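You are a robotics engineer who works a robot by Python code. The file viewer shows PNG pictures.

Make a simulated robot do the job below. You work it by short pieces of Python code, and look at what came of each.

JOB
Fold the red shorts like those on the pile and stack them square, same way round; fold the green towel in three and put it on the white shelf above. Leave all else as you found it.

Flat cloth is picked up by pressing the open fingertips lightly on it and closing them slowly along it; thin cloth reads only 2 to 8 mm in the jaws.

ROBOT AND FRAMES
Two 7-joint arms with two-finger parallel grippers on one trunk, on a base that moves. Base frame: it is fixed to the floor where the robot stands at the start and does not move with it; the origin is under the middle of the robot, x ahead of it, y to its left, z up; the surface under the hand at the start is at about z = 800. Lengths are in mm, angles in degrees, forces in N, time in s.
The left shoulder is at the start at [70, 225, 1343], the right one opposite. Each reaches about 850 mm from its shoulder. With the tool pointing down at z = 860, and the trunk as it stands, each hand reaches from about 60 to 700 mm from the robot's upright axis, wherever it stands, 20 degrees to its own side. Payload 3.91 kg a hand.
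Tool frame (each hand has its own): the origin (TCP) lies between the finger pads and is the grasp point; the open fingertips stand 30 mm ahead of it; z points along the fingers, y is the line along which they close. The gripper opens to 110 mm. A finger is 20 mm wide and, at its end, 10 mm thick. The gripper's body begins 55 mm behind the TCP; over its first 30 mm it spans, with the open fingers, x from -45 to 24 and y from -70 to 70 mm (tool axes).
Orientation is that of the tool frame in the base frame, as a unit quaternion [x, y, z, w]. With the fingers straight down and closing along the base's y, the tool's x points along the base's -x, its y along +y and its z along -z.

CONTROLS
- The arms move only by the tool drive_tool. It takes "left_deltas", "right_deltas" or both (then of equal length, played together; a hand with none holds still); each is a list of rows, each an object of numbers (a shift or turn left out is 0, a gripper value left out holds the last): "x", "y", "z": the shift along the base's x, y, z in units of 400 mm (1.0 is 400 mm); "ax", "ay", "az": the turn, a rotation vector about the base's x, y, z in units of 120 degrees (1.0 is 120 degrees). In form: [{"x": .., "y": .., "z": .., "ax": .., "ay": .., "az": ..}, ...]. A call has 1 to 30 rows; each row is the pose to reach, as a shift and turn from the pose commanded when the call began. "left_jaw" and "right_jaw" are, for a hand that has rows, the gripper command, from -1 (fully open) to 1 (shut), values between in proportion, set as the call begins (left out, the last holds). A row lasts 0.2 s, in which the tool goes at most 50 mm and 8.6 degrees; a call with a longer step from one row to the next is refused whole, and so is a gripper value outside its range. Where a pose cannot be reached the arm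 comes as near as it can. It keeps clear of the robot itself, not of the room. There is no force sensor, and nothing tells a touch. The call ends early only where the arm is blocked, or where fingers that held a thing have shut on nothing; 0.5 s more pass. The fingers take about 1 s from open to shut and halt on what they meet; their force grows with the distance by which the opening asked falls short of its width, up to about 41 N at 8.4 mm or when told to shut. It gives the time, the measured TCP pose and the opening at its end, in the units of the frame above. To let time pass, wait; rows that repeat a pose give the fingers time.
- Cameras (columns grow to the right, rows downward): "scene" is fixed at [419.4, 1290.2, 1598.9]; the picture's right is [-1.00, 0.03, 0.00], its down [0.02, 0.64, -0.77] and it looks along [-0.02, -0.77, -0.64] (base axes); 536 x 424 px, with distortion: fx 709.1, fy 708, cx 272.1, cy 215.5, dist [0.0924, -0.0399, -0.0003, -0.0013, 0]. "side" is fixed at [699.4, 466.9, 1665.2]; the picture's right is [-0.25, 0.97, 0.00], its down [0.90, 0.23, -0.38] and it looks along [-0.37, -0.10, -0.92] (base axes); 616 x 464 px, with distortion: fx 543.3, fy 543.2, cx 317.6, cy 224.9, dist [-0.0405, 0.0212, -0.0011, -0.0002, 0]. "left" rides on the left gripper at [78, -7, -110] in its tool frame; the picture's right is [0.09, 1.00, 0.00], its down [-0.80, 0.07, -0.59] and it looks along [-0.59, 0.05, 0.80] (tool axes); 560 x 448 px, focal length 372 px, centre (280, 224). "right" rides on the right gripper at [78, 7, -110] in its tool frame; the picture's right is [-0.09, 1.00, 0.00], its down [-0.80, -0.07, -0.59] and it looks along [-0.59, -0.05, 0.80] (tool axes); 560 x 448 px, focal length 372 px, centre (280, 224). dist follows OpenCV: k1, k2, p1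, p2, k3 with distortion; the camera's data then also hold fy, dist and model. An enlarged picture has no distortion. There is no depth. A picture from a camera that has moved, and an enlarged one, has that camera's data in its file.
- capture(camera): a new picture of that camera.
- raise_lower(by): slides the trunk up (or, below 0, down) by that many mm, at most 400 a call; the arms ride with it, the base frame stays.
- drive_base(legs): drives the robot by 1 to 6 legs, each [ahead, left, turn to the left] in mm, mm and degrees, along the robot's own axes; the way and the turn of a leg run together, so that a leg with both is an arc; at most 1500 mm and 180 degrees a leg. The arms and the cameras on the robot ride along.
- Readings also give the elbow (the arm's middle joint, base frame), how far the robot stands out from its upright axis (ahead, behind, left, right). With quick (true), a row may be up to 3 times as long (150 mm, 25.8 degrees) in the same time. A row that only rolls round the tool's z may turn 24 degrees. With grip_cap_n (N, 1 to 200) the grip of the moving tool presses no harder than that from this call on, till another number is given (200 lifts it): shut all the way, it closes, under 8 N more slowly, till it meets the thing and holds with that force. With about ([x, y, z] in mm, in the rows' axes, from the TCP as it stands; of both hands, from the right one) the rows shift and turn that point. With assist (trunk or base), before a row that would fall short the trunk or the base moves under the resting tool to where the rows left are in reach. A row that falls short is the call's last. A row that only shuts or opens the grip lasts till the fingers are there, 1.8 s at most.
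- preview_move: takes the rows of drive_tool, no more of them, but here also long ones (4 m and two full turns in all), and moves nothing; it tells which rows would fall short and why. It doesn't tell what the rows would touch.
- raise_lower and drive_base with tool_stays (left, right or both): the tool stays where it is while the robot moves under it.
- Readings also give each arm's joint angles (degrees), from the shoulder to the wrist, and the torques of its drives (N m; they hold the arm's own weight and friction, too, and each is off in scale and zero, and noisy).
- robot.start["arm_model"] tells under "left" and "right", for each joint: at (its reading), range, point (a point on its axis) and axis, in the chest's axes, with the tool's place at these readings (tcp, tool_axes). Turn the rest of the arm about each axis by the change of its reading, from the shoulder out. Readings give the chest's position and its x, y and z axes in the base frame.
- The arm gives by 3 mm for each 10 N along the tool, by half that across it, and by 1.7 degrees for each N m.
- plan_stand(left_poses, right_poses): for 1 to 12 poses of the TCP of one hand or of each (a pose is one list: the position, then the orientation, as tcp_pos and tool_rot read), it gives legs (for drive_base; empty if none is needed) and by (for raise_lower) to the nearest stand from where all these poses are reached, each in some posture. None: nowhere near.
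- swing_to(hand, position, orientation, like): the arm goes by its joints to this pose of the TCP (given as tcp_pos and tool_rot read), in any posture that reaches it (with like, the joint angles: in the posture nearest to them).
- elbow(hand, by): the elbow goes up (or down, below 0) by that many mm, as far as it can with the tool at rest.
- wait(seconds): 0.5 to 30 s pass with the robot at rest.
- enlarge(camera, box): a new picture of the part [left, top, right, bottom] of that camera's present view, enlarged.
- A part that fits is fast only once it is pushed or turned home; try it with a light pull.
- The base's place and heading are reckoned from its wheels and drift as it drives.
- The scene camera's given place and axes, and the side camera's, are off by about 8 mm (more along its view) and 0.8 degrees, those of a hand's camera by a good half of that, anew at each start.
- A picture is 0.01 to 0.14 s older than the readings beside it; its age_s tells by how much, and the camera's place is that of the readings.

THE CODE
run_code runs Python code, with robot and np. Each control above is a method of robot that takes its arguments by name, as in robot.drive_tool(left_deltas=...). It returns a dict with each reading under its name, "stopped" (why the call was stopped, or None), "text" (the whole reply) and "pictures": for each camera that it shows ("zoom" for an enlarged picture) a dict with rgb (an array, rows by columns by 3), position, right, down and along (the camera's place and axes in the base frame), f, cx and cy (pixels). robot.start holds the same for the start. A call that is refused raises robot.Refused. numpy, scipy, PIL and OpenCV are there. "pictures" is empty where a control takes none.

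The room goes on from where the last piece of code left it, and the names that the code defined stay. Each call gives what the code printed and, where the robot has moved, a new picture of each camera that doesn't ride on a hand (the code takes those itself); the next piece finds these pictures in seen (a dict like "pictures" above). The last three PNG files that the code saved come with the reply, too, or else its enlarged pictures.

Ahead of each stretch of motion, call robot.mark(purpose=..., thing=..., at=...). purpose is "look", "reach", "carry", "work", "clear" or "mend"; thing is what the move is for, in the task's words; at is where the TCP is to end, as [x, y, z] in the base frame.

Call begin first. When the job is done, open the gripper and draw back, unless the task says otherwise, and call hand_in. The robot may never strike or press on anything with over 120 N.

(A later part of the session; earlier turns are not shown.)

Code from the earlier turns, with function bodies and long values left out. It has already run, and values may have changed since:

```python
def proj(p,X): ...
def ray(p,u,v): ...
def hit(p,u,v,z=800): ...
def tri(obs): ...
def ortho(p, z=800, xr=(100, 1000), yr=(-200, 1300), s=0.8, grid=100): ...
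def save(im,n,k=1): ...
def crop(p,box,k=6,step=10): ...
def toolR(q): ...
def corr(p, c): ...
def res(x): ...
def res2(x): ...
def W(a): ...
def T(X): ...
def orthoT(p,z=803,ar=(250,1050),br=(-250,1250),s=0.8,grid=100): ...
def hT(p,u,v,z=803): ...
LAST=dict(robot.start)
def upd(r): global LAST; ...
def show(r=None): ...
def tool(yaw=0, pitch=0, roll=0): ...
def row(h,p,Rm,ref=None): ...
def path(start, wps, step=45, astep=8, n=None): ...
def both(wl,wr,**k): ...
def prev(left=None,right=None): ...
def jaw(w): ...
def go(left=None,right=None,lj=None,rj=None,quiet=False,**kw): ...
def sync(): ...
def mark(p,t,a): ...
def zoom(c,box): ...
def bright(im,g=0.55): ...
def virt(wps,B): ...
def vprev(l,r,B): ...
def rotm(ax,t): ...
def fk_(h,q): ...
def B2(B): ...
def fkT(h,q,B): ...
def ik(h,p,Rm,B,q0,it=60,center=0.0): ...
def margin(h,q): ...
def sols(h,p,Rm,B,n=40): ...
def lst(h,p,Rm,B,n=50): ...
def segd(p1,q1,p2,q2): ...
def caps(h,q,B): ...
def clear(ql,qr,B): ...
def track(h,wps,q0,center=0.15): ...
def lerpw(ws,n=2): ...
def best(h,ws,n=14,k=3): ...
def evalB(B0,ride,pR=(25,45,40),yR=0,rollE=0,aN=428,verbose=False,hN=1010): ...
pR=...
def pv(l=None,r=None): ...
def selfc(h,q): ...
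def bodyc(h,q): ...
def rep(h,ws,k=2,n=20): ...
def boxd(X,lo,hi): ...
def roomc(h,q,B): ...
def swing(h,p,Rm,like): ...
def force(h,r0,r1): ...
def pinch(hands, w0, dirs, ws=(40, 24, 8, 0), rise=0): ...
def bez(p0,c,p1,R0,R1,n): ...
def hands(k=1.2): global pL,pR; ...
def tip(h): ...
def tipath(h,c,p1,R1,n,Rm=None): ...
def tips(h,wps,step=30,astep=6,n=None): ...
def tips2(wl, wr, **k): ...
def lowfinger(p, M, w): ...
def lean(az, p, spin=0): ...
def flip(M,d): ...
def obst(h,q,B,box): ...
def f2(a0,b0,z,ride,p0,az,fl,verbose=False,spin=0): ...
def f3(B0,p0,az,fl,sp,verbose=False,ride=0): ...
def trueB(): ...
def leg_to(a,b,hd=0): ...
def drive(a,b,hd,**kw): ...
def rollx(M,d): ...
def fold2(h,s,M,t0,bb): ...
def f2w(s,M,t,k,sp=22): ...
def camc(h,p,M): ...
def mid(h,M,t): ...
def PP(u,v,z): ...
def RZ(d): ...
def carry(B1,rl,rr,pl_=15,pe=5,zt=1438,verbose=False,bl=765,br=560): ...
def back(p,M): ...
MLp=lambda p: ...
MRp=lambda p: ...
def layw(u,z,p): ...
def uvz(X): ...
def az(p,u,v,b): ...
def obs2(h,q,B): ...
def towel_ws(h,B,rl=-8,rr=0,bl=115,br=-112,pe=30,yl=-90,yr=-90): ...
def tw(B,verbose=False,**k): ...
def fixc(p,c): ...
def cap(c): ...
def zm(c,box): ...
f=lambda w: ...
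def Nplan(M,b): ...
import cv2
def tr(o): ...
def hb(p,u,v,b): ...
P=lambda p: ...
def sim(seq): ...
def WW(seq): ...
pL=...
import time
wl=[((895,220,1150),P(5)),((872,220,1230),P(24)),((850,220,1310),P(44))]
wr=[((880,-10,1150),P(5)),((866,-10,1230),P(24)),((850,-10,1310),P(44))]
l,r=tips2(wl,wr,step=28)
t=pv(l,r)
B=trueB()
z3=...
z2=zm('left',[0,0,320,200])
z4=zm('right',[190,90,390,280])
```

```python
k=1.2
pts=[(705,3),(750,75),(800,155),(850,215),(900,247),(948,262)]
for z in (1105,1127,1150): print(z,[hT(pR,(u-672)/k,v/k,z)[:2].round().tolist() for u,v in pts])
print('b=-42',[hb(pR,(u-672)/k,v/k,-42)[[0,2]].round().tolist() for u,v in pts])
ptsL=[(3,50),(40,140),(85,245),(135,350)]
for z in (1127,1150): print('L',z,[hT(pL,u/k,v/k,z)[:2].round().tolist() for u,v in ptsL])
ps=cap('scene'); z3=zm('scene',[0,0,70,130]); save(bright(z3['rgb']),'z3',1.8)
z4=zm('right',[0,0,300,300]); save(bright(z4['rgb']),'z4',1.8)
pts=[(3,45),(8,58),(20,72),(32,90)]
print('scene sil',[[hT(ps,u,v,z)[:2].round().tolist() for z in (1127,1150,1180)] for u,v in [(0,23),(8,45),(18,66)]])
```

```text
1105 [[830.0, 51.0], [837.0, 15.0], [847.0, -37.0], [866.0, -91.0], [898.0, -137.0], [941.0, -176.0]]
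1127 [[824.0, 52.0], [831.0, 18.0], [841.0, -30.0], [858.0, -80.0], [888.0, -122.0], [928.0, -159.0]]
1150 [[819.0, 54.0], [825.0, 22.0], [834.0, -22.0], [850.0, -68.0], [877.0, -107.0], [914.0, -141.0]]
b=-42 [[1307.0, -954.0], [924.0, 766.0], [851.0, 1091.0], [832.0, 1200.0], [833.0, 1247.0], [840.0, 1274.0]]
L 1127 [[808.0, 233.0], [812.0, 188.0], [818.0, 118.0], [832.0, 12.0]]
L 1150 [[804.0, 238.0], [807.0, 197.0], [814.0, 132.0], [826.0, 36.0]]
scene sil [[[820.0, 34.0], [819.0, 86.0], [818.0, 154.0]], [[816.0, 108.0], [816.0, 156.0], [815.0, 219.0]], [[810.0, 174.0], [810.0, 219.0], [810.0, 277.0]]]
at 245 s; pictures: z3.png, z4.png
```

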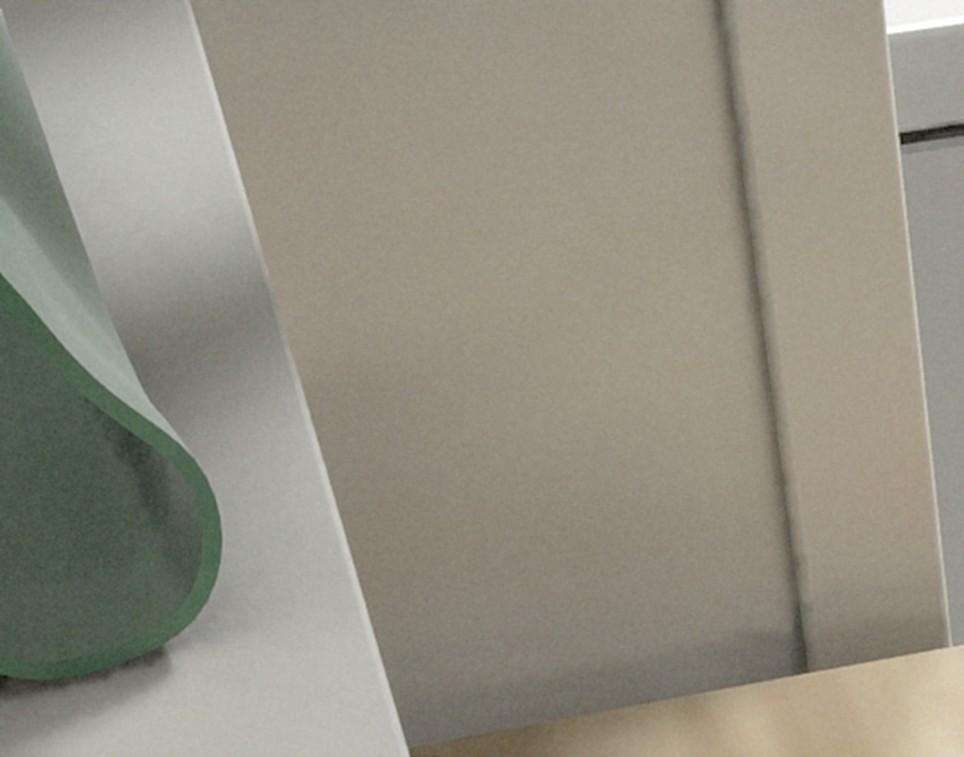

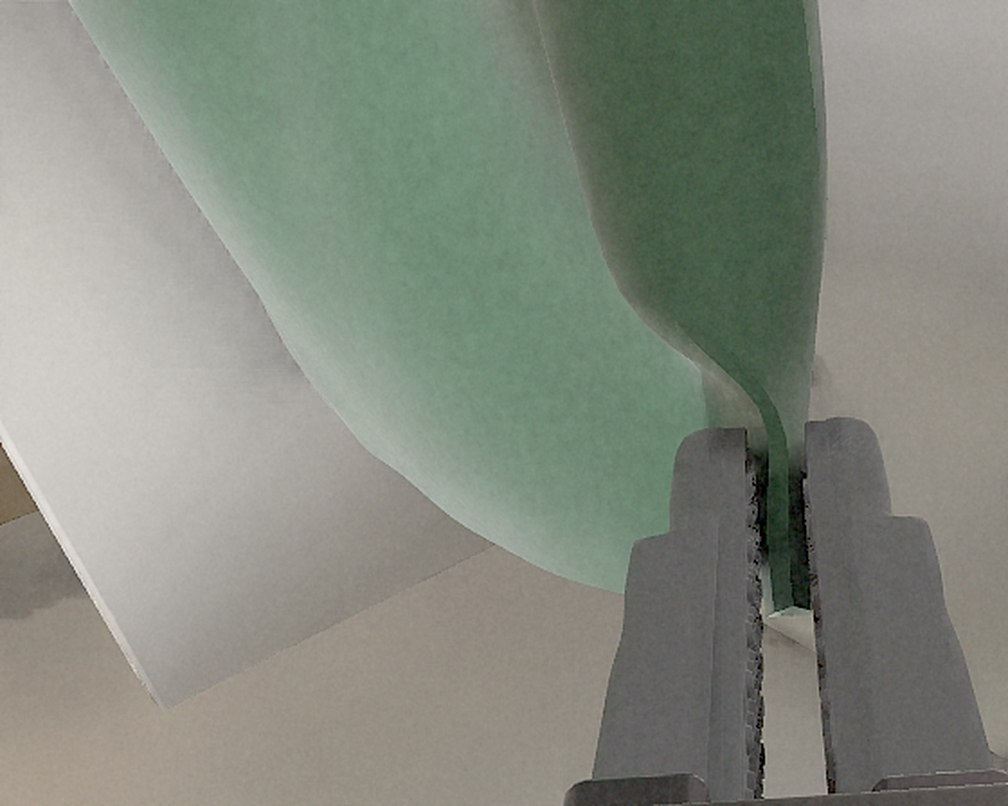

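```python
wl=[((838,220,1390),P(58)),((828,220,1465),P(70))]
wr=[((838,-10,1390),P(58)),((828,-10,1465),P(70))]
l,r=tips2(wl,wr,step=28)
t=pv(l,r); print(len(l),t[:300])
B=trueB(); CAM=([770,176,1630],[850,256,1720]); ok=True
for h,w in (('left',l),('right',r)):
    qs,em=track(h,[(p,M,B) for p,M in w],np.array(LAST[h+'_joint angles']),center=0)
    c=[round(min(obs2(h,q,B)[i] for q in qs)) for i in range(3)]+[min(obst(h,q,B,CAM) for q in qs)]
    print(h,round(em,1),qs[-1].round(),c); ok&=min(c)>25
if t.startswith('every') and ok:
    go(l,r); hands(); ps=cap('scene')
    z3=zm('scene',[0,0,120,160]); save(bright(z3['rgb']),'z3',1.6)
```

```text
6 every row is in reach
left 0.0 [ 61.  20. -52. 117.  44. -97. -79.] [402, 237, 395, 52]
right 0.0 [ 40.  15. -22. 126.  21. -93.  95.] [38, 235, 345, 150]
left T [ 797.8  219.6 1476.2] z [ 0.94 -0.   -0.34] y [ 0.34 -0.    0.94] w 4.1 q [61.8, 20.8, -53.0, 118.4, 41.9, -98.4, -76.4] elb [ 555.  473. 1316.]
right T [ 797.6  -11.4 1476. ] z [ 0.94  0.   -0.34] y [ 0.34 -0.    0.94] w 6.8 q [40.1, 15.1, -20.9, 126.8, 21.7, -93.9, 94.0] elb [ 503. -140. 1229.]
base [233.1 155.7] 0.43 chest z 1440.1 stopped None t 246.7
at 248 s; pictures: scene, side, hands.png, z3.png
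```

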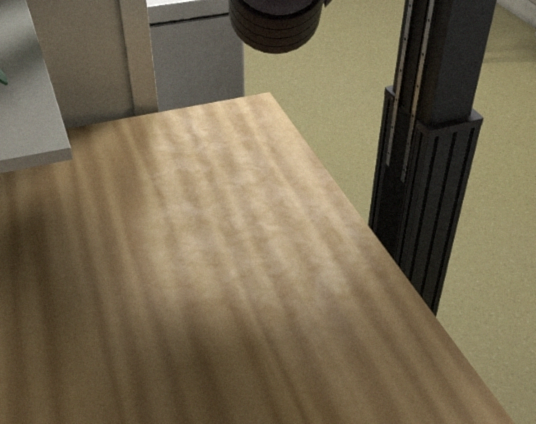

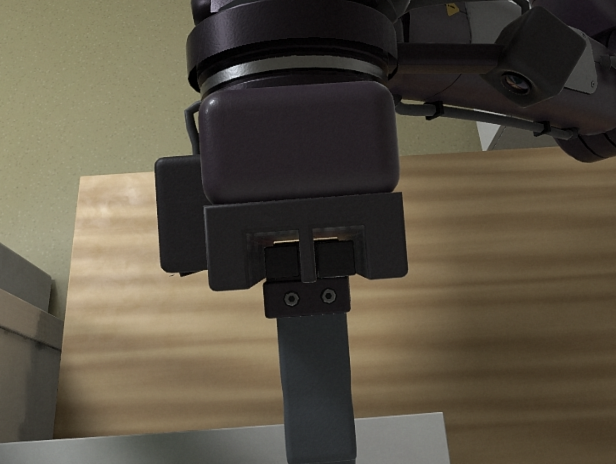

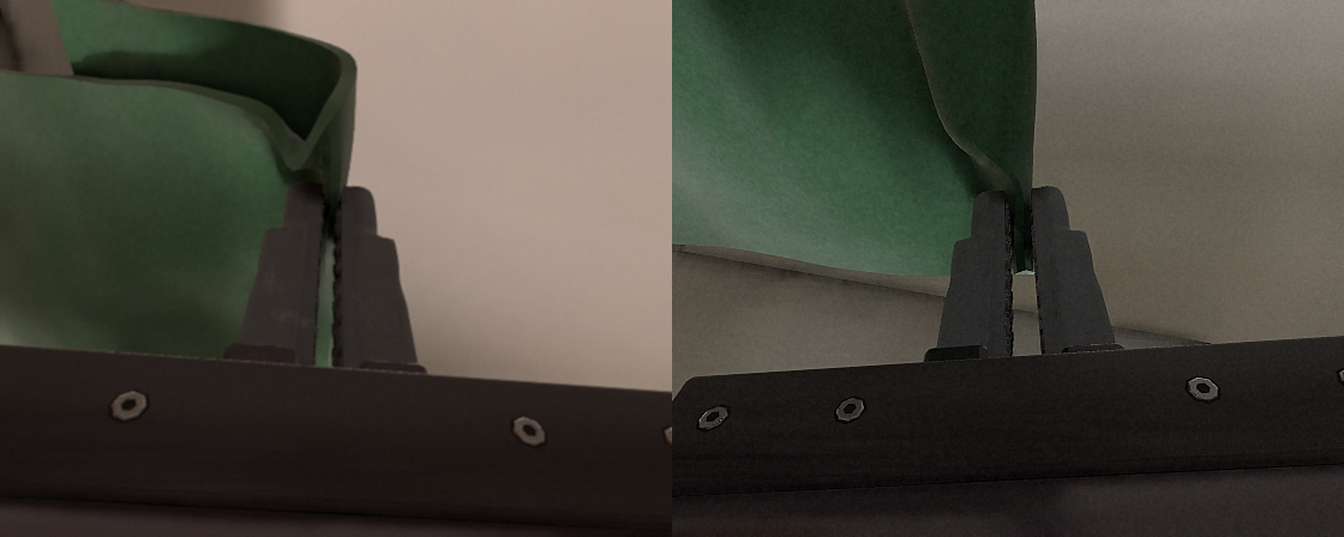

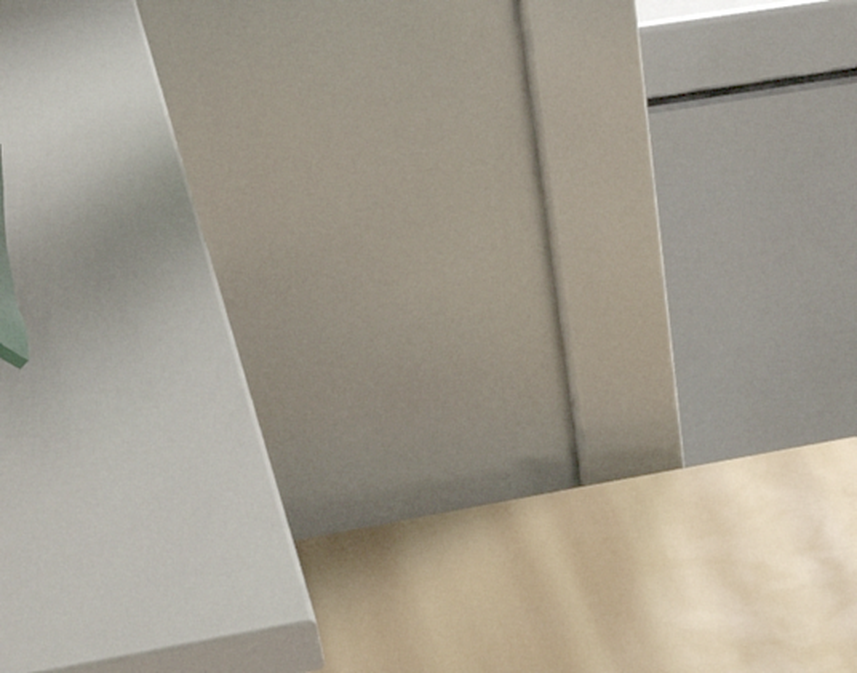

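```python
print('corner',hb(z3,25/1.6,362/1.6,250))
l,r=tips2([((783,220,1463),P(70))],[((783,-10,1463),P(70))],step=16)
t=pv(l,r); print(len(l),t[:300])
B=trueB(); ok=True
for h,w in (('left',l),('right',r)):
    qs,em=track(h,[(p,M,B) for p,M in w],np.array(LAST[h+'_joint angles']),center=0)
    c=[round(min(obs2(h,q,B)[i] for q in qs)) for i in range(3)]+[min(obst(h,q,B,CAM) for q in qs)]
    print(h,round(em,1),qs[-1].round(),c); ok&=min(c)>20
if t.startswith('every') and ok:
    mark('look','green towel: its hanging edge',l[-1][0])
    go(l,r); ps=cap('scene'); time.sleep(1.5); ps=cap('scene')
    z3=zm('scene',[0,0,100,120]); save(bright(z3['rgb']),'z3',2)
```

```text
corner [ 836.2  250.  1143.6]
3 every row is in reach
left 0.3 [  64.   26.  -58.  126.   41. -104.  -70.] [402, 274, 459, 59]
right 0.0 [ 39.  20. -24. 134.  22. -98.  99.] [20, 239, 371, 158]
at 250 s; pictures: scene, side
```

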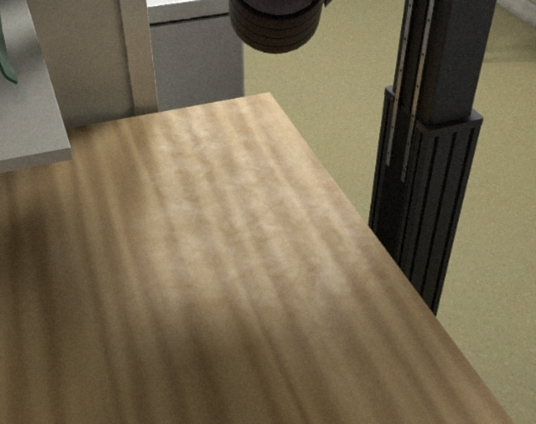

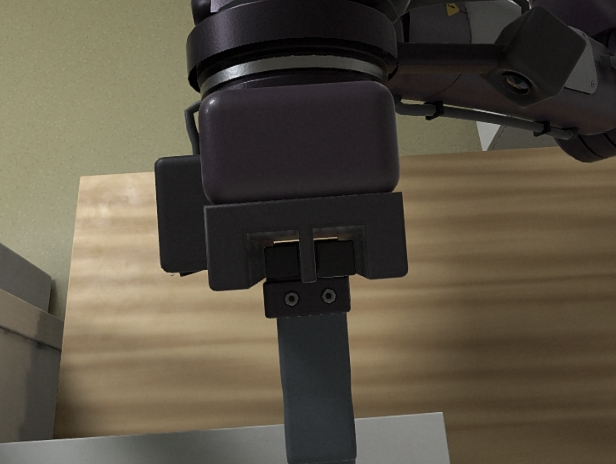

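```python
ims=[]
for i in range(3):
    ps=cap('scene'); z3=zm('scene',[0,0,60,100]); ims.append(bright(z3['rgb'])[:,:400]); time.sleep(0.3)
save(np.hstack(ims),'z3',1.2)
```

```text
at 250 s; pictures: z3.png
```

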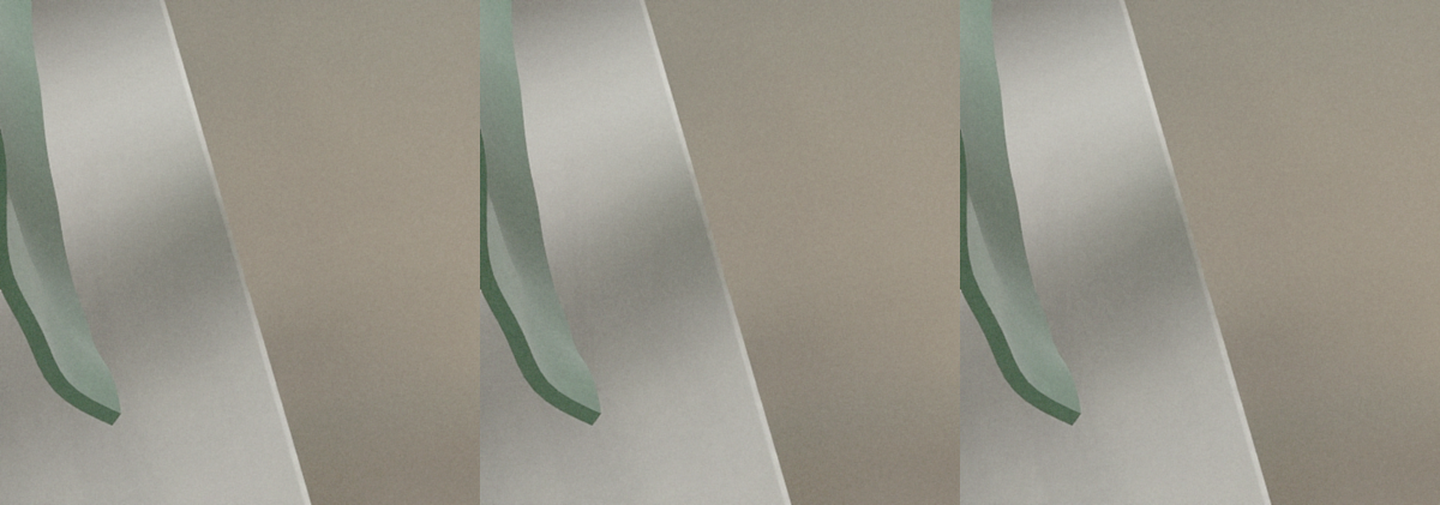

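```python
print('profile',[hb(z3,u/1.2,v/1.2,250)[[0,2]].round().tolist() for u,v in [(117,418),(55,378),(5,262),(3,140)]])
print('edge z=1140',[hT(z3,u/1.2,v/1.2,1140)[:2].round().tolist() for u,v in [(120,412),(75,290),(45,130),(33,3)]])
src='''
import numpy as np
def simu(rows,params,T_extra=0.9,dt=4e-4,rec=None,start=(843.,1460.)):
    # rows: (K,R,2) absolute hang points per 0.2 s ; params: (K,4) c,mu,hook1,hook2
    K=len(params); N=21; L=325.; l=L/(N-1); g=9810.
    c,mu,h1,h2=[params[:,i][:,None] for i in range(4)]
    th0=np.zeros((K,N-2)); th0[:,-1:]=np.radians(h1); th0[:,-3:-2]=np.radians(h2)
    ang=-np.pi/2-np.concatenate([np.zeros((K,1)),np.cumsum(th0,1)],1)
    x=np.zeros((K,N,2)); x[:,0]=start; x[:,1:,0]=start[0]+np.cumsum(l*np.cos(ang),1); x[:,1:,1]=start[1]+np.cumsum(l*np.sin(ang),1)
    v=np.zeros_like(x); m=np.full(N,l); m[:10]*=2; m[-1]=l/2; m=m[None,:,None]
    ks=(18000.)**2/l; Bk=g*c**3/l; R=rows.shape[1]
    pts=np.concatenate([np.tile(np.array(start),(K,1,1)),rows],1)
    p1=pts[:,0].copy(); p2=p1.copy(); out=[]; thp=None
    for it in range(int((R*0.2+T_extra)/dt)):
        t=it*dt/0.2; i=min(int(t),R-1); fr=min(t-i,1); aim=pts[:,i]*(1-fr)+pts[:,i+1]*fr
        p1+=(aim-p1)*dt/0.06; p2+=(p1-p2)*dt/0.06
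        d=np.diff(x,axis=1); ln=np.linalg.norm(d,axis=2,keepdims=True); e=d/ln
        dv=np.diff(v,axis=1); fs=(ks*(ln-l)+6000*(dv*e).sum(2,keepdims=True))*e
        F=np.zeros_like(x); F[:,:-1]+=fs; F[:,1:]-=fs
        th=-np.arctan2(e[:,:-1,0]*e[:,1:,1]-e[:,:-1,1]*e[:,1:,0],(e[:,:-1]*e[:,1:]).sum(2))
        thp=th if thp is None else thp
        M=Bk*((th-th0)+0.02*(th-thp)/dt); thp=th
        n=np.stack([-e[...,1],e[...,0]],2)/ln
        tq=np.zeros((K,N-1)); tq[:,1:]+=M; tq[:,:-1]-=M
        fb=n*tq[...,None]; F[:,1:]+=fb; F[:,:-1]-=fb
        v+=F/m*dt; v[...,1]-=g*dt; v*=1-1.0*dt
        zn=x[...,1]+v[...,1]*dt; hit=(zn<1101)&(x[...,0]>773)&(x[...,1]>1090)
        dvn=np.where(hit,(1101-zn)/dt,0); v[...,1]+=dvn
        v[...,0]-=np.sign(v[...,0])*np.minimum(abs(v[...,0]),mu*dvn)
        xn=x[...,0]+v[...,0]*dt; v[...,0]-=np.where(xn>1006,(xn-1006)/dt,0)
        v[:,0]=(p2-x[:,0])/dt; x+=v*dt
        if rec and it%int(rec/dt)==0: out.append(x.copy())
    return x,out
'''
exec(src)
par=np.array([[c,mu,h1,h2] for c in (14,20) for mu in (0.25,0.5) for h1,h2 in ((0,0),(20,10),(40,15),(55,25))],float)
def mk(w): return np.tile(np.array(w,float)[None],(len(par),1,1))
go_in=[(880,1458),(925,1456),(965,1452),(990,1448),(995,1445),(995,1445),(995,1445)]
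C={'slow45':go_in+[(990,1425),(970,1405),(945,1385),(915,1360),(885,1335),(855,1310),(830,1290),(815,1270)],
   'horiz':go_in+[(950,1435),(905,1415),(865,1390),(835,1355),(820,1310),(815,1270),(815,1270),(815,1270)],
   'quick':go_in+[(900,1440),(810,1385),(800,1290),(812,1270),(812,1270),(812,1270),(812,1270),(812,1270)],
   'quick2':go_in+[(880,1425),(790,1330),(800,1275),(812,1270),(812,1270),(812,1270),(812,1270),(812,1270)]}
t0=time.time()
X,_=simu(np.concatenate([mk(w) for w in C.values()]),np.tile(par,(len(C),1)))
print(time.time()-t0)
for j,nm in enumerate(C):
    x=X[j*len(par):(j+1)*len(par)]
    print(nm,[(int(a[-1,0]),int(a[:,0].max()-a[-1,0])) for a in x])
```

```text
profile [[816.0, 1144.0], [827.0, 1157.0], [832.0, 1189.0], [826.0, 1219.0]]
edge z=1140 [[815.0, 240.0], [819.0, 171.0], [818.0, 72.0], [814.0, -18.0]]
1.8505923748016357
slow45 [(998, 0), (990, 0), (1000, 0), (999, 0), (1001, 0), (995, 0), (995, 0), (1005, 0), (997, 0), (986, 0), (992, 0), (993, 0), (1001, 0), (990, 0), (1000, 0), (999, 0)]
horiz [(946, 0), (851, 46), (872, 0), (889, 0), (819, 48), (911, 0), (769, 56), (903, 0), (893, 0), (895, 0), (898, 0), (890, 16), (906, 0), (908, 0), (911, 0), (913, 0)]
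quick [(790, 21), (800, 12), (802, 13), (808, 9), (858, 0), (857, 0), (857, 0), (857, 0), (952, 0), (890, 12), (918, 0), (972, 0), (860, 0), (860, 0), (860, 0), (859, 0)]
quick2 [(747, 128), (909, 0), (876, 0), (930, 0), (869, 0), (820, 46), (762, 113), (869, 0), (939, 0), (803, 75), (879, 0), (801, 60), (873, 0), (874, 0), (873, 0), (872, 0)]
at 250 s; pictures: none, as the robot has not moved
```

```python
par=np.array([[c,mu,h1,h2] for c in (14,20,28) for mu in (0.2,0.35,0.6) for h1,h2 in ((0,0),(31,20),(50,25))],float)
def line(p,q,n): return [tuple(np.array(p)+(np.array(q)-np.array(p))*t) for t in np.arange(1,n+1)/n]
S=(828.,1462.)
def pad(w,n=22): return w+[w[-1]]*(n-len(w))
gi=line(S,(975,1445),4)
C={'pause':pad(gi+[gi[-1]]*8+line((975,1445),(965,1425),1)+line((965,1425),(805,1268),6)),
   'flow':pad(gi+line((975,1445),(965,1425),1)+line((965,1425),(805,1268),6)),
   'flow1':pad(gi+[gi[-1]]+line((975,1445),(965,1425),1)+line((965,1425),(805,1268),6)),
   'pause_h':pad(gi+[gi[-1]]*8+[(945,1430),(915,1410)]+line((915,1410),(805,1268),5))}
X,O=simu(np.concatenate([mk(w) for w in C.values()]),np.tile(par,(len(C),1)),T_extra=0.3,rec=0.1,start=S)
for j,nm in enumerate(C):
    x=X[j*len(par):(j+1)*len(par)]
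    print(nm,[(int(a[-1,0]),int(a[:,0].max()-a[-1,0])) for a in x])
im=np.full((3*330,4*330,3),255,np.uint8)
for j in range(4):
    for rr,ii in enumerate((1,13,23)):
        for fi,o in enumerate(O):
            if fi%2 or fi<6: continue
            q=o[j*len(par)+ii]; uv=np.c_[(q[:,0]-740)*0.9+j*330,(1450-q[:,1])*0.9+rr*330].astype(np.int32)
            cv2.polylines(im,[uv],False,(int(255*fi/len(O)),0,int(255-255*fi/len(O))),1)
save(im,'sim')
```

```text
pause [(923, 32), (983, 0), (983, 0), (990, 0), (989, 0), (987, 0), (996, 0), (993, 0), (992, 0), (907, 31), (941, 15), (953, 16), (990, 0), (985, 0), (986, 0), (993, 0), (985, 0), (962, 11), (792, 108), (966, 0), (974, 0), (989, 0), (983, 0), (978, 0), (988, 0), (984, 0), (977, 0)]
flow [(963, 0), (956, 16), (984, 0), (971, 0), (980, 0), (984, 0), (977, 0), (984, 0), (987, 0), (966, 0), (990, 0), (987, 0), (973, 0), (985, 0), (984, 0), (979, 0), (985, 0), (987, 0), (961, 0), (988, 0), (983, 0), (962, 0), (982, 0), (987, 0), (968, 0), (984, 0), (985, 0)]
flow1 [(977, 0), (985, 0), (897, 48), (978, 0), (976, 0), (981, 0), (978, 0), (976, 0), (1002, 0), (979, 0), (895, 42), (902, 39), (979, 0), (943, 16), (932, 16), (978, 0), (985, 0), (941, 16), (982, 0), (873, 44), (894, 38), (979, 0), (965, 0), (961, 0), (978, 0), (982, 0), (942, 9)]
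pause_h [(934, 0), (942, 0), (952, 0), (942, 0), (948, 0), (951, 0), (948, 0), (954, 0), (956, 0), (939, 0), (948, 0), (937, 16), (940, 0), (951, 0), (953, 0), (944, 0), (955, 0), (957, 0), (950, 0), (952, 0), (956, 0), (949, 0), (952, 0), (956, 0), (954, 0), (956, 0), (959, 0)]
at 250 s; pictures: sim.png
```

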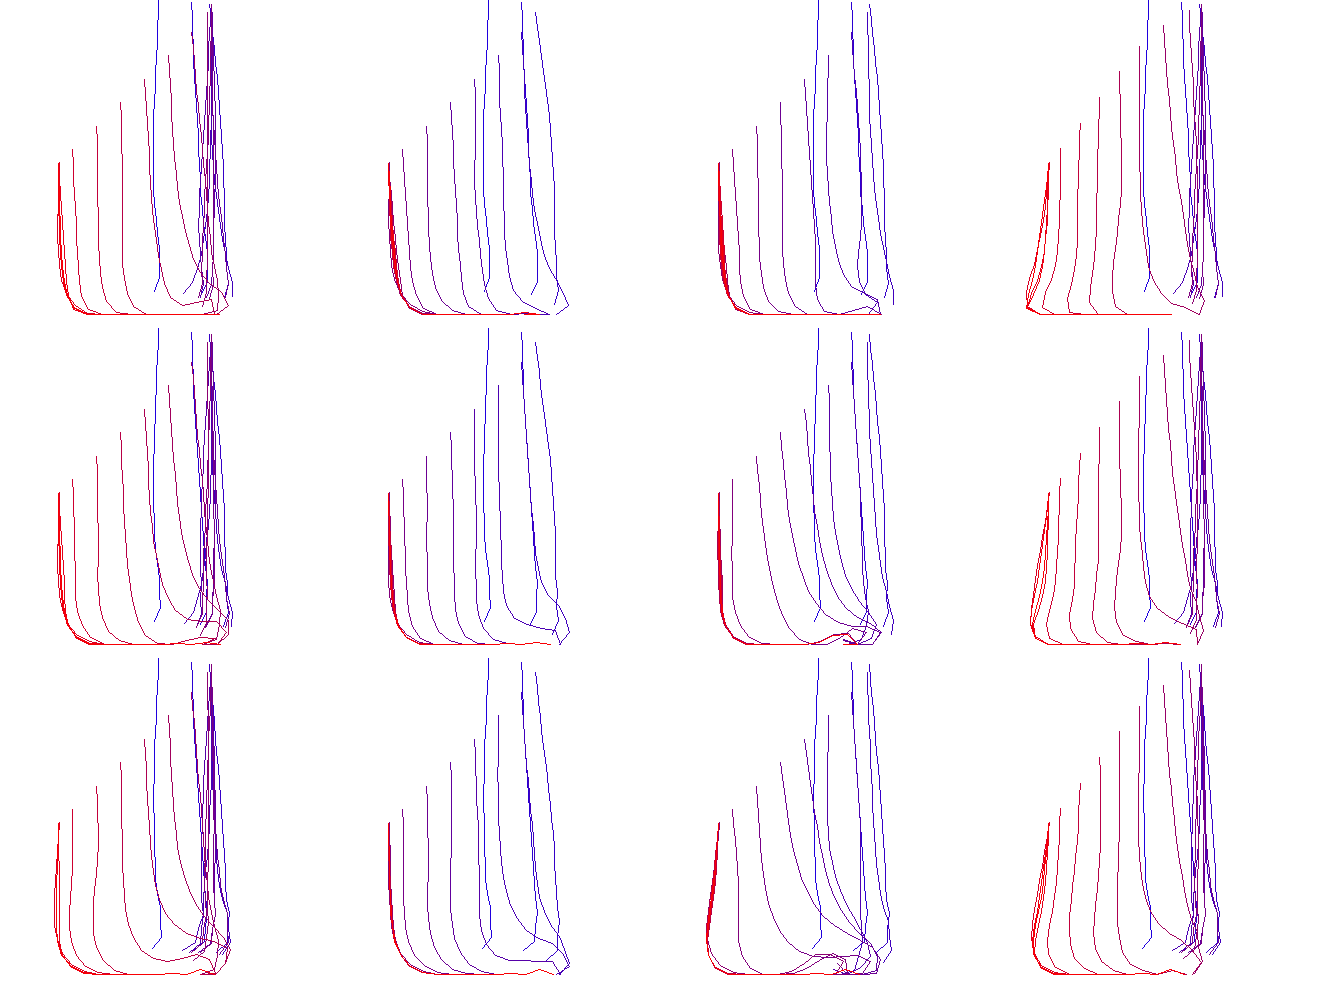

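```python
gi=[(845,1460),(875,1457),(910,1454),(945,1451),(972,1449),(984,1448)]
def lay(dz,v):
    if v==0: w=[(954,1431),(924,1410)]+line((924,1410),(808,1268),5)
    if v==1: w=[(950,1430),(916,1405)]+line((916,1405),(808,1268),5)
    if v==2: w=[(958,1430),(930,1407)]+line((930,1407),(808,1268),5)
    return w
C={}
for v in (0,1,2):
    for npz in (0,3,6):
        for dz in (-10,0,10):
            w=gi+[gi[-1]]*npz+lay(dz,v); C[(v,npz,dz)]=pad([(a,z+dz) for a,z in w],20)
X,O=simu(np.concatenate([mk(w) for w in C.values()]),np.tile(par,(len(C),1)),T_extra=0.3,start=S)
res={}
for j,nm in enumerate(C):
    x=X[j*len(par):(j+1)*len(par)]; tuck=x[:,:,0].max(1)-x[:,-1,0]
    res.setdefault(nm[:2],[]).append((int((tuck>5).sum()),int(np.median(x[:,-1,0]))))
for k_,v in res.items(): print(k_,v)
seq=[(a,z,70+6*(a-828)/156) for a,z in gi]+[(954,1431,72),(924,1410,68),(901,1382,63),(878,1353,58),(854,1325,53),(831,1296,48),(808,1268,43)]
l=f([((a,220,z),P(p)) for a,z,p in seq]); r=f([((a,-10,z),P(p)) for a,z,p in seq])
print(pv(l,r)[:300]); B=trueB(); BW=([1006,-900,0],[1200,1300,2500])
for h,w in (('left',l),('right',r)):
    qs,em=track(h,[(p,M,B) for p,M in w],np.array(LAST[h+'_joint angles']),center=0)
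    print(h,round(em,1),qs[-1].round(),[round(min(obs2(h,q,B)[i] for q in qs)) for i in range(3)],[min(obst(h,q,B,bx) for q in qs) for bx in (CAM,BW)])
```

```text
(0, 0) [(2, 972), (1, 956), (5, 942)]
(0, 3) [(6, 982), (2, 960), (5, 945)]
(0, 6) [(6, 971), (2, 957), (5, 943)]
(1, 0) [(2, 966), (0, 951), (3, 935)]
(1, 3) [(6, 976), (1, 952), (2, 941)]
(1, 6) [(6, 967), (1, 953), (2, 940)]
(2, 0) [(4, 982), (1, 967), (5, 954)]
(2, 3) [(10, 981), (1, 969), (4, 957)]
(2, 6) [(8, 976), (4, 971), (3, 954)]
every row is in reach
left 0.0 [  40.   16.  -49.  113.   45. -102.  -85.] [399, 191, 369] [54, 80]
right 0.0 [ 23.  12. -21. 121.  23. -99.  91.] [44, 191, 319] [144, 80]
at 250 s; pictures: scene, side
```

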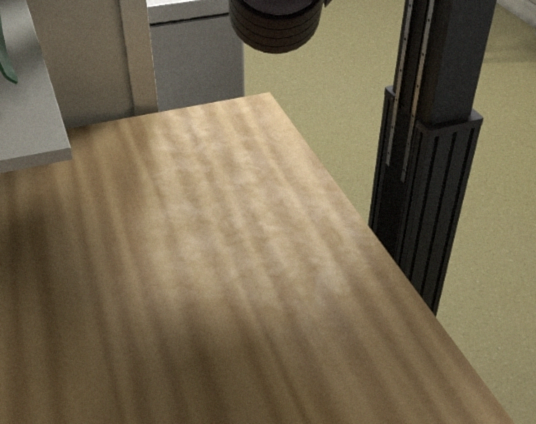

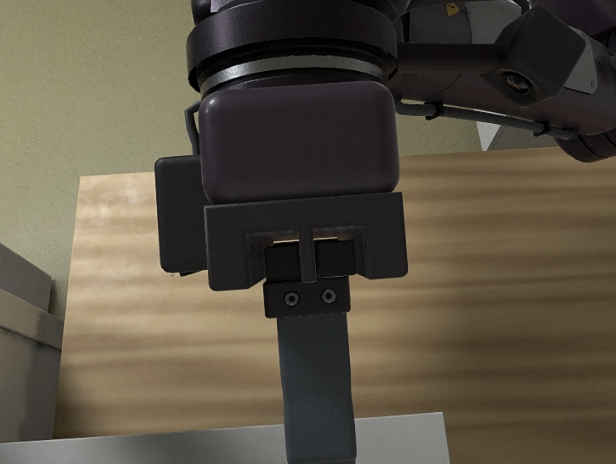

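```python
seq=[(845,1463,70),(875,1460,71),(909,1457,72),(943,1454,73),(969,1452,74),(981,1451,74),(952,1434,70),(922,1413,65),(899,1385,59),(876,1356,53),(853,1327,47),(830,1298,41),(808,1270,36)]
l=f([((a,220,z),P(p)) for a,z,p in seq]); r=f([((a,-10,z+5),P(p)) for a,z,p in seq])
t=pv(l,r); print(t[:200]); B=trueB(); ok=True
for h,w in (('left',l),('right',r)):
    qs,em=track(h,[(p,M,B) for p,M in w],np.array(LAST[h+'_joint angles']),center=0)
    c=[round(min(obs2(h,q,B)[i] for q in qs)) for i in range(3)]+[min(obst(h,q,B,bx) for q in qs) for bx in (CAM,BW)]
    print(h,round(em,1),qs[-1].round(),c); ok&=min(c)>25
if t.startswith('every') and ok:
    mark('mend','green towel: lay its bottom third flat on the white shelf',l[-1][0])
    go(l,r); hands(); ps=cap('scene')
    z3=zm('scene',[0,0,120,160]); save(bright(z3['rgb']),'z3',1.4)
```

```text
every row is in reach
left 0.0 [  42.   12.  -44.  109.   43. -110.  -87.] [398, 203, 373, 50, 80]
right 0.0 [  29.   10.  -20.  117.   22. -108.   90.] [45, 208, 332, 136, 80]
left T [ 787.7  219.8 1294.5] z [ 0.59 -0.   -0.81] y [ 0.81 -0.    0.59] w 4.1 q [41.6, 12.1, -44.2, 110.3, 39.8, -109.5, -84.4] elb [ 504.  430. 1228.]
right T [ 788.1  -10.9 1300. ] z [ 0.59 -0.   -0.81] y [ 0.81 -0.    0.59] w 6.5 q [28.2, 9.5, -18.2, 118.2, 19.2, -108.6, 91.4] elb [ 458. -113. 1187.]
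base [233.1 155.7] 0.43 chest z 1439.9 stopped None t 252.9
at 254 s; pictures: scene, side, hands.png, z3.png
```

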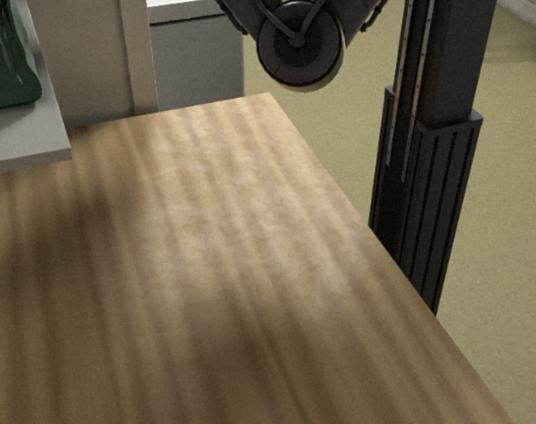

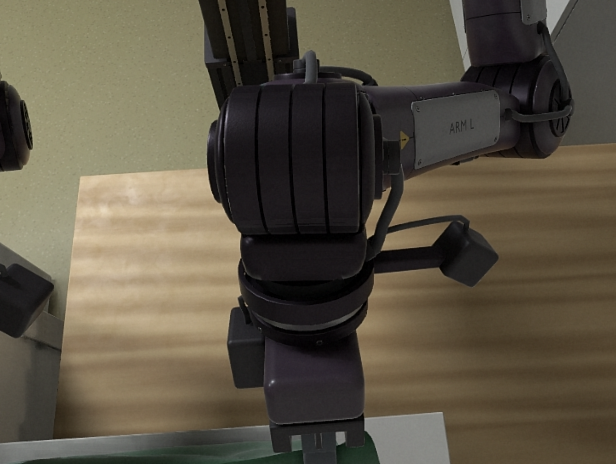

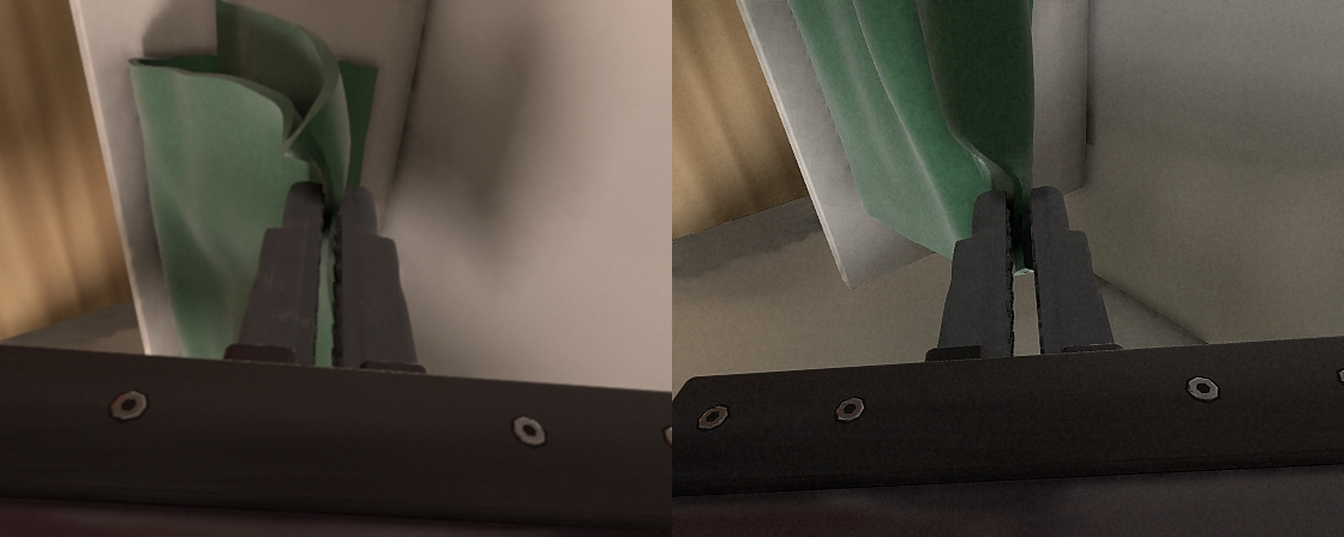

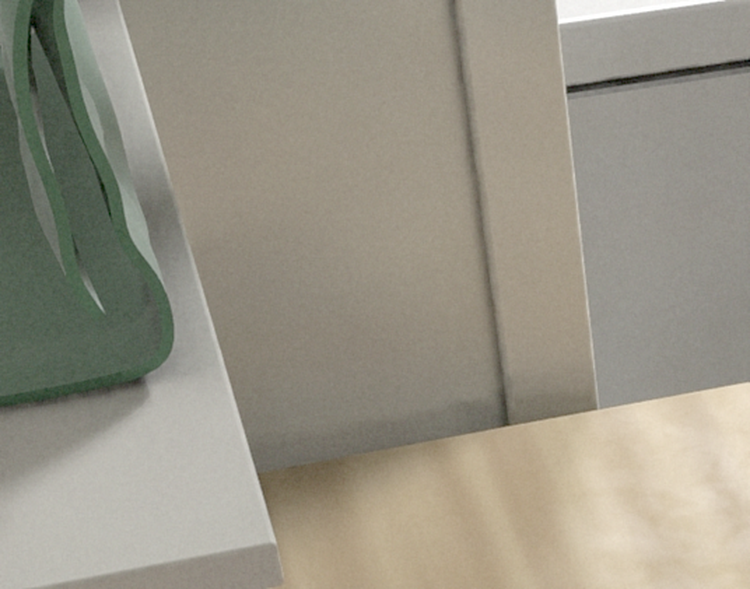

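```python
k=1.2
print('far L',[hT(pL,u/k,v/k,1101)[:2].tolist() for u,v in [(378,68),(371,125),(360,180)]])
print('loop L',[hT(pL,u/k,v/k,1115)[:2].tolist() for u,v in [(130,65),(146,150),(155,240),(185,350)]],'R',[hT(pR,(u-672)/k,v/k,1115)[:2].tolist() for u,v in [(790,3),(830,110),(868,213)]])
print('scene prof',[hb(z3,u/1.4,v/1.4,250)[[0,2]].round().tolist() for u,v in [(3,400),(140,373),(170,330),(155,280),(122,232),(85,110),(55,3)]])
print('flap corner',tr([(pL,217/k,2/k),(z3,100/1.4,315/1.4)]))
print('flap prof',[hb(z3,u/1.4,v/1.4,275)[[0,2]].round().tolist() for u,v in [(100,315),(72,275),(62,215),(25,120),(22,20)]])
z2=zm('left',[90,0,350,200]); save(bright(z2['rgb']),'z2',2)
z4=zm('right',[90,0,370,250]); save(bright(z4['rgb']),'z4',1.7)
```

```text
far L [[972.0, 213.4], [972.8, 170.0], [968.6, 122.2]]
loop L [[791.5, 228.2], [792.2, 183.1], [788.4, 123.4], [795.9, 17.5]] R [[791.8, 48.8], [794.4, -3.9], [797.3, -71.6]]
scene prof [[849.0, 1114.0], [803.0, 1115.0], [790.0, 1129.0], [791.0, 1149.0], [798.0, 1169.0], [801.0, 1213.0], [802.0, 1250.0]]
flap corner ([817.6, 262.8, 1150.2], [[-13.6, -4.4], [-15.3, -4.8]])
flap prof [[811.0, 1153.0], [817.0, 1169.0], [815.0, 1190.0], [819.0, 1224.0], [813.0, 1256.0]]
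at 255 s; pictures: z2.png, z4.png
```

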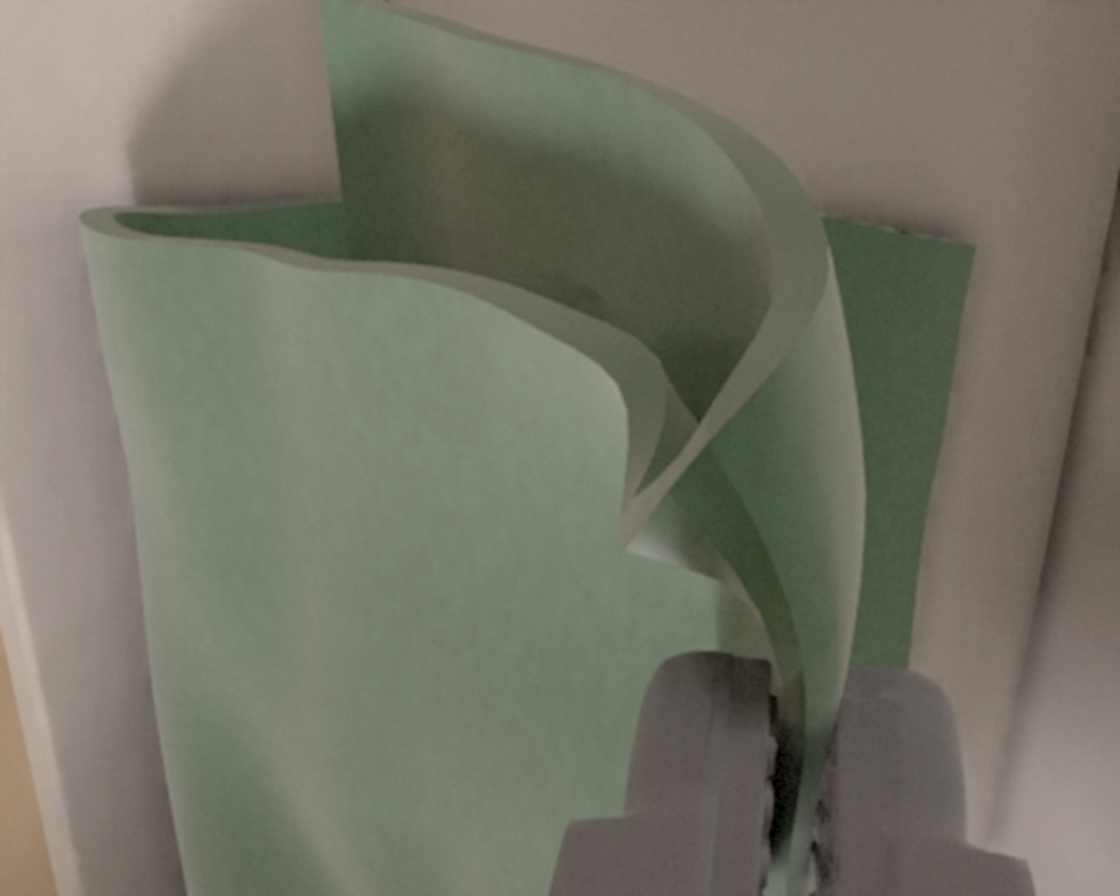

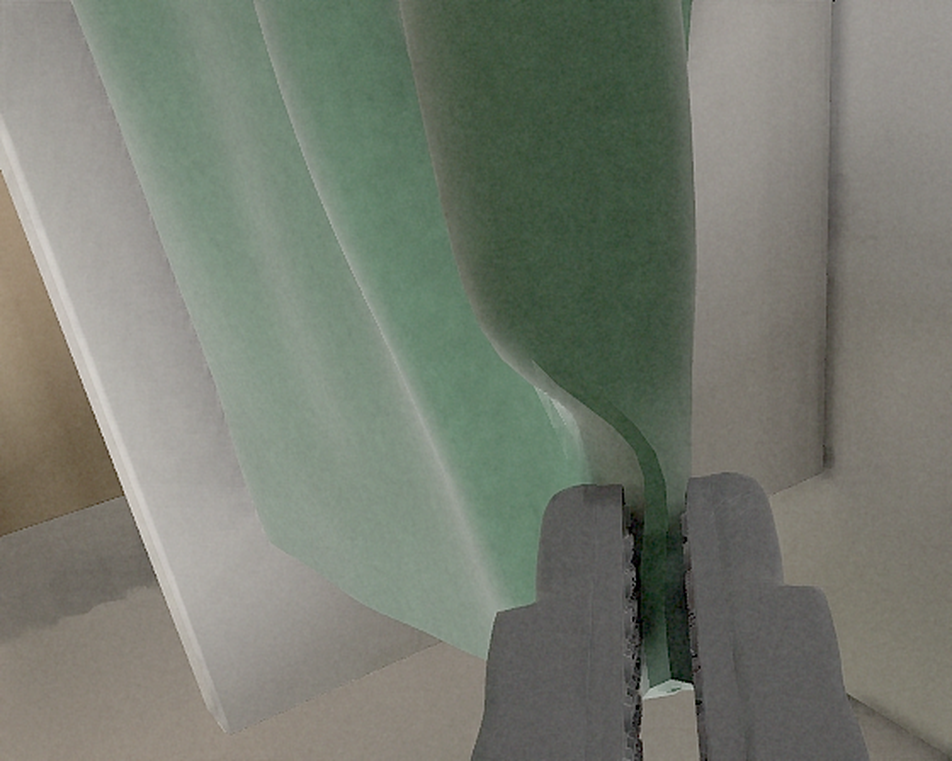

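```python
z5=zm('right',[270,0,330,60]); save(bright(z5['rgb']),'z5',1.3)
print('far R',[hT(z4,u/1.7,v/1.7,1101)[:2].tolist() for u,v in [(692,2),(689,58)]])
print('far L',[hT(z2,u/2,v/2,1101)[:2].tolist() for u,v in [(975,245),(955,370),(933,490),(918,580),(910,660)]])
print('side L',[hT(z2,u/2,v/2,1101)[:2].tolist() for u,v in [(975,245),(825,217),(340,202),(200,206)]])
print('wall',[hT(z4,u/1.7,v/1.7,1098)[:2].tolist() for u,v in [(832,2),(827,470)]],'front',[hT(z4,u/1.7,v/1.7,1098)[:2].tolist() for u,v in [(8,120),(230,730)]])
print('R loop corner',[hT(z4,270/1.7,540/1.7,z)[:2].tolist() for z in (1108,1115,1125,1135)])
pd=cap('side'); zs=zm('side',[20,400,420,464]); save(bright(zs['rgb']),'zs',1.8)
print('side cam loop',[hT(pd,u,v,1120)[:2].tolist() for u,v in [(50,444),(150,437),(250,433),(366,432)]])
```

```text
far R [[954.5, 27.9], [952.5, 14.6]]
far L [[974.2, 213.0], [973.4, 187.2], [971.6, 160.4], [970.7, 138.7], [971.5, 117.7]]
side L [[974.2, 213.0], [934.0, 220.4], [835.9, 227.3], [813.4, 227.7]]
wall [[1010.4, 20.5], [1011.6, -134.8]] front [[775.5, 30.1], [773.2, -132.0]]
R loop corner [[798.5, -74.8], [796.8, -71.2], [794.3, -66.2], [791.8, -61.1]]
side cam loop [[778.0, -32.8], [777.7, 61.3], [780.4, 155.6], [787.3, 264.7]]
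at 255 s; pictures: z5.png, zs.png
```

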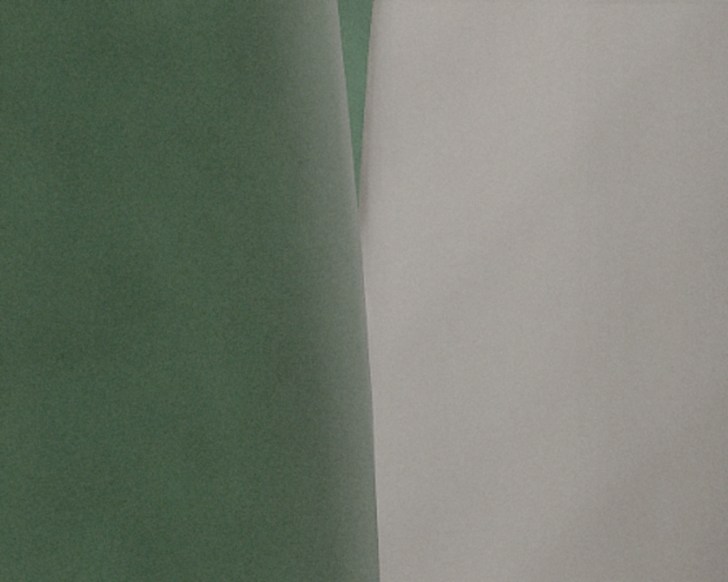

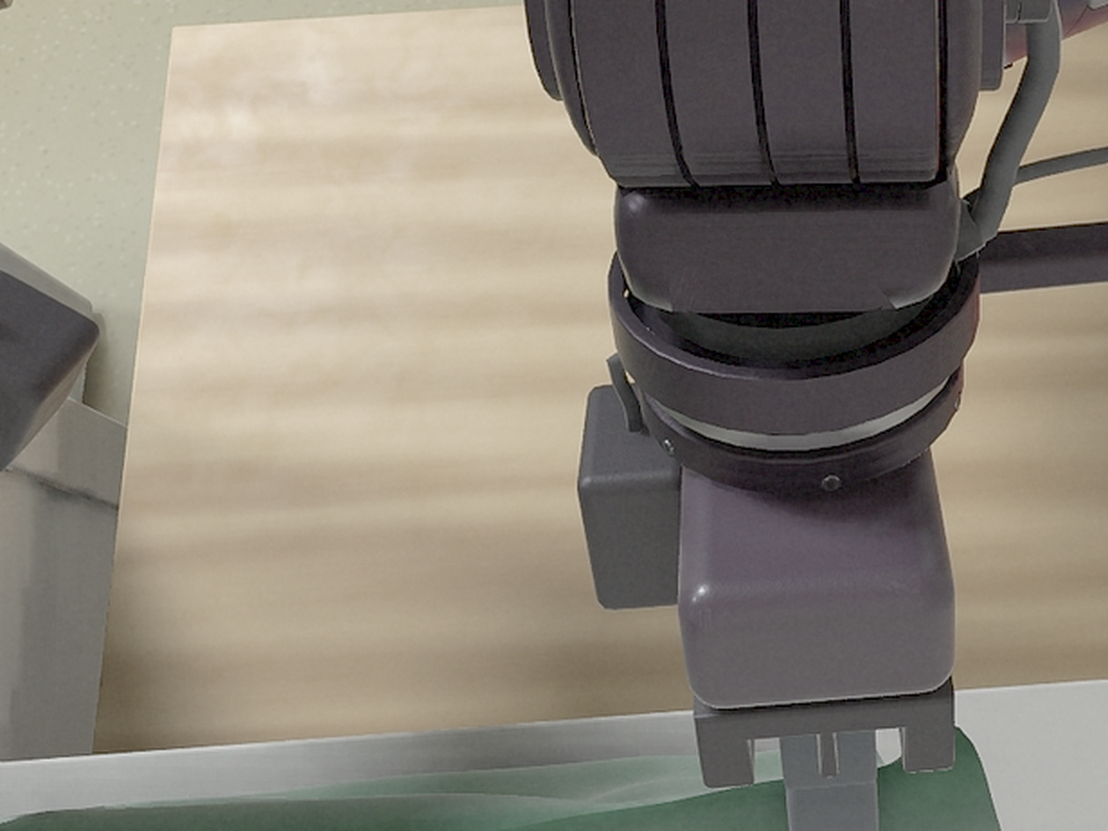

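```python
sl=[(812,1250,32),(828,1226,26),(848,1196,19),(868,1162,11),(884,1132,4),(891,1117,1)]
sr=[(814,1258,33),(832,1240,28),(852,1216,22),(868,1190,16),(880,1166,11),(885,1152,9)]
l=f([((a,219,z),P(p)) for a,z,p in sl]); r=f([((a,-8,z),P(p)) for a,z,p in sr])
t=pv(l,r); print(t[:300])
if t.startswith('every'):
    mark('mend','green towel: lay the fold down to grip it at the true third',l[-1][0])
    go(l,r); hands(); ps=cap('scene')
    z3=zm('scene',[0,20,120,160]); save(bright(z3['rgb']),'z3',1.4)
```

```text
every row is in reach
left T [ 888.3  218.  1148.5] z [ 0.02 -0.   -1.  ] y [ 1.   -0.    0.02] w 4.1 q [53.0, -12.6, -17.4, 49.1, 28.3, -102.9, -97.7] elb [ 542.  311. 1280.]
right T [ 879.8   -9.5 1181.9] z [ 0.16 -0.   -0.99] y [ 0.99 -0.    0.16] w 6.1 q [42.5, -1.2, -11.4, 74.0, 17.2, -107.5, 84.2] elb [ 517.  -59. 1232.]
base [233.1 155.7] 0.43 chest z 1439.9 stopped None t 257.1
at 257 s; pictures: scene, side, hands.png, z3.png
```

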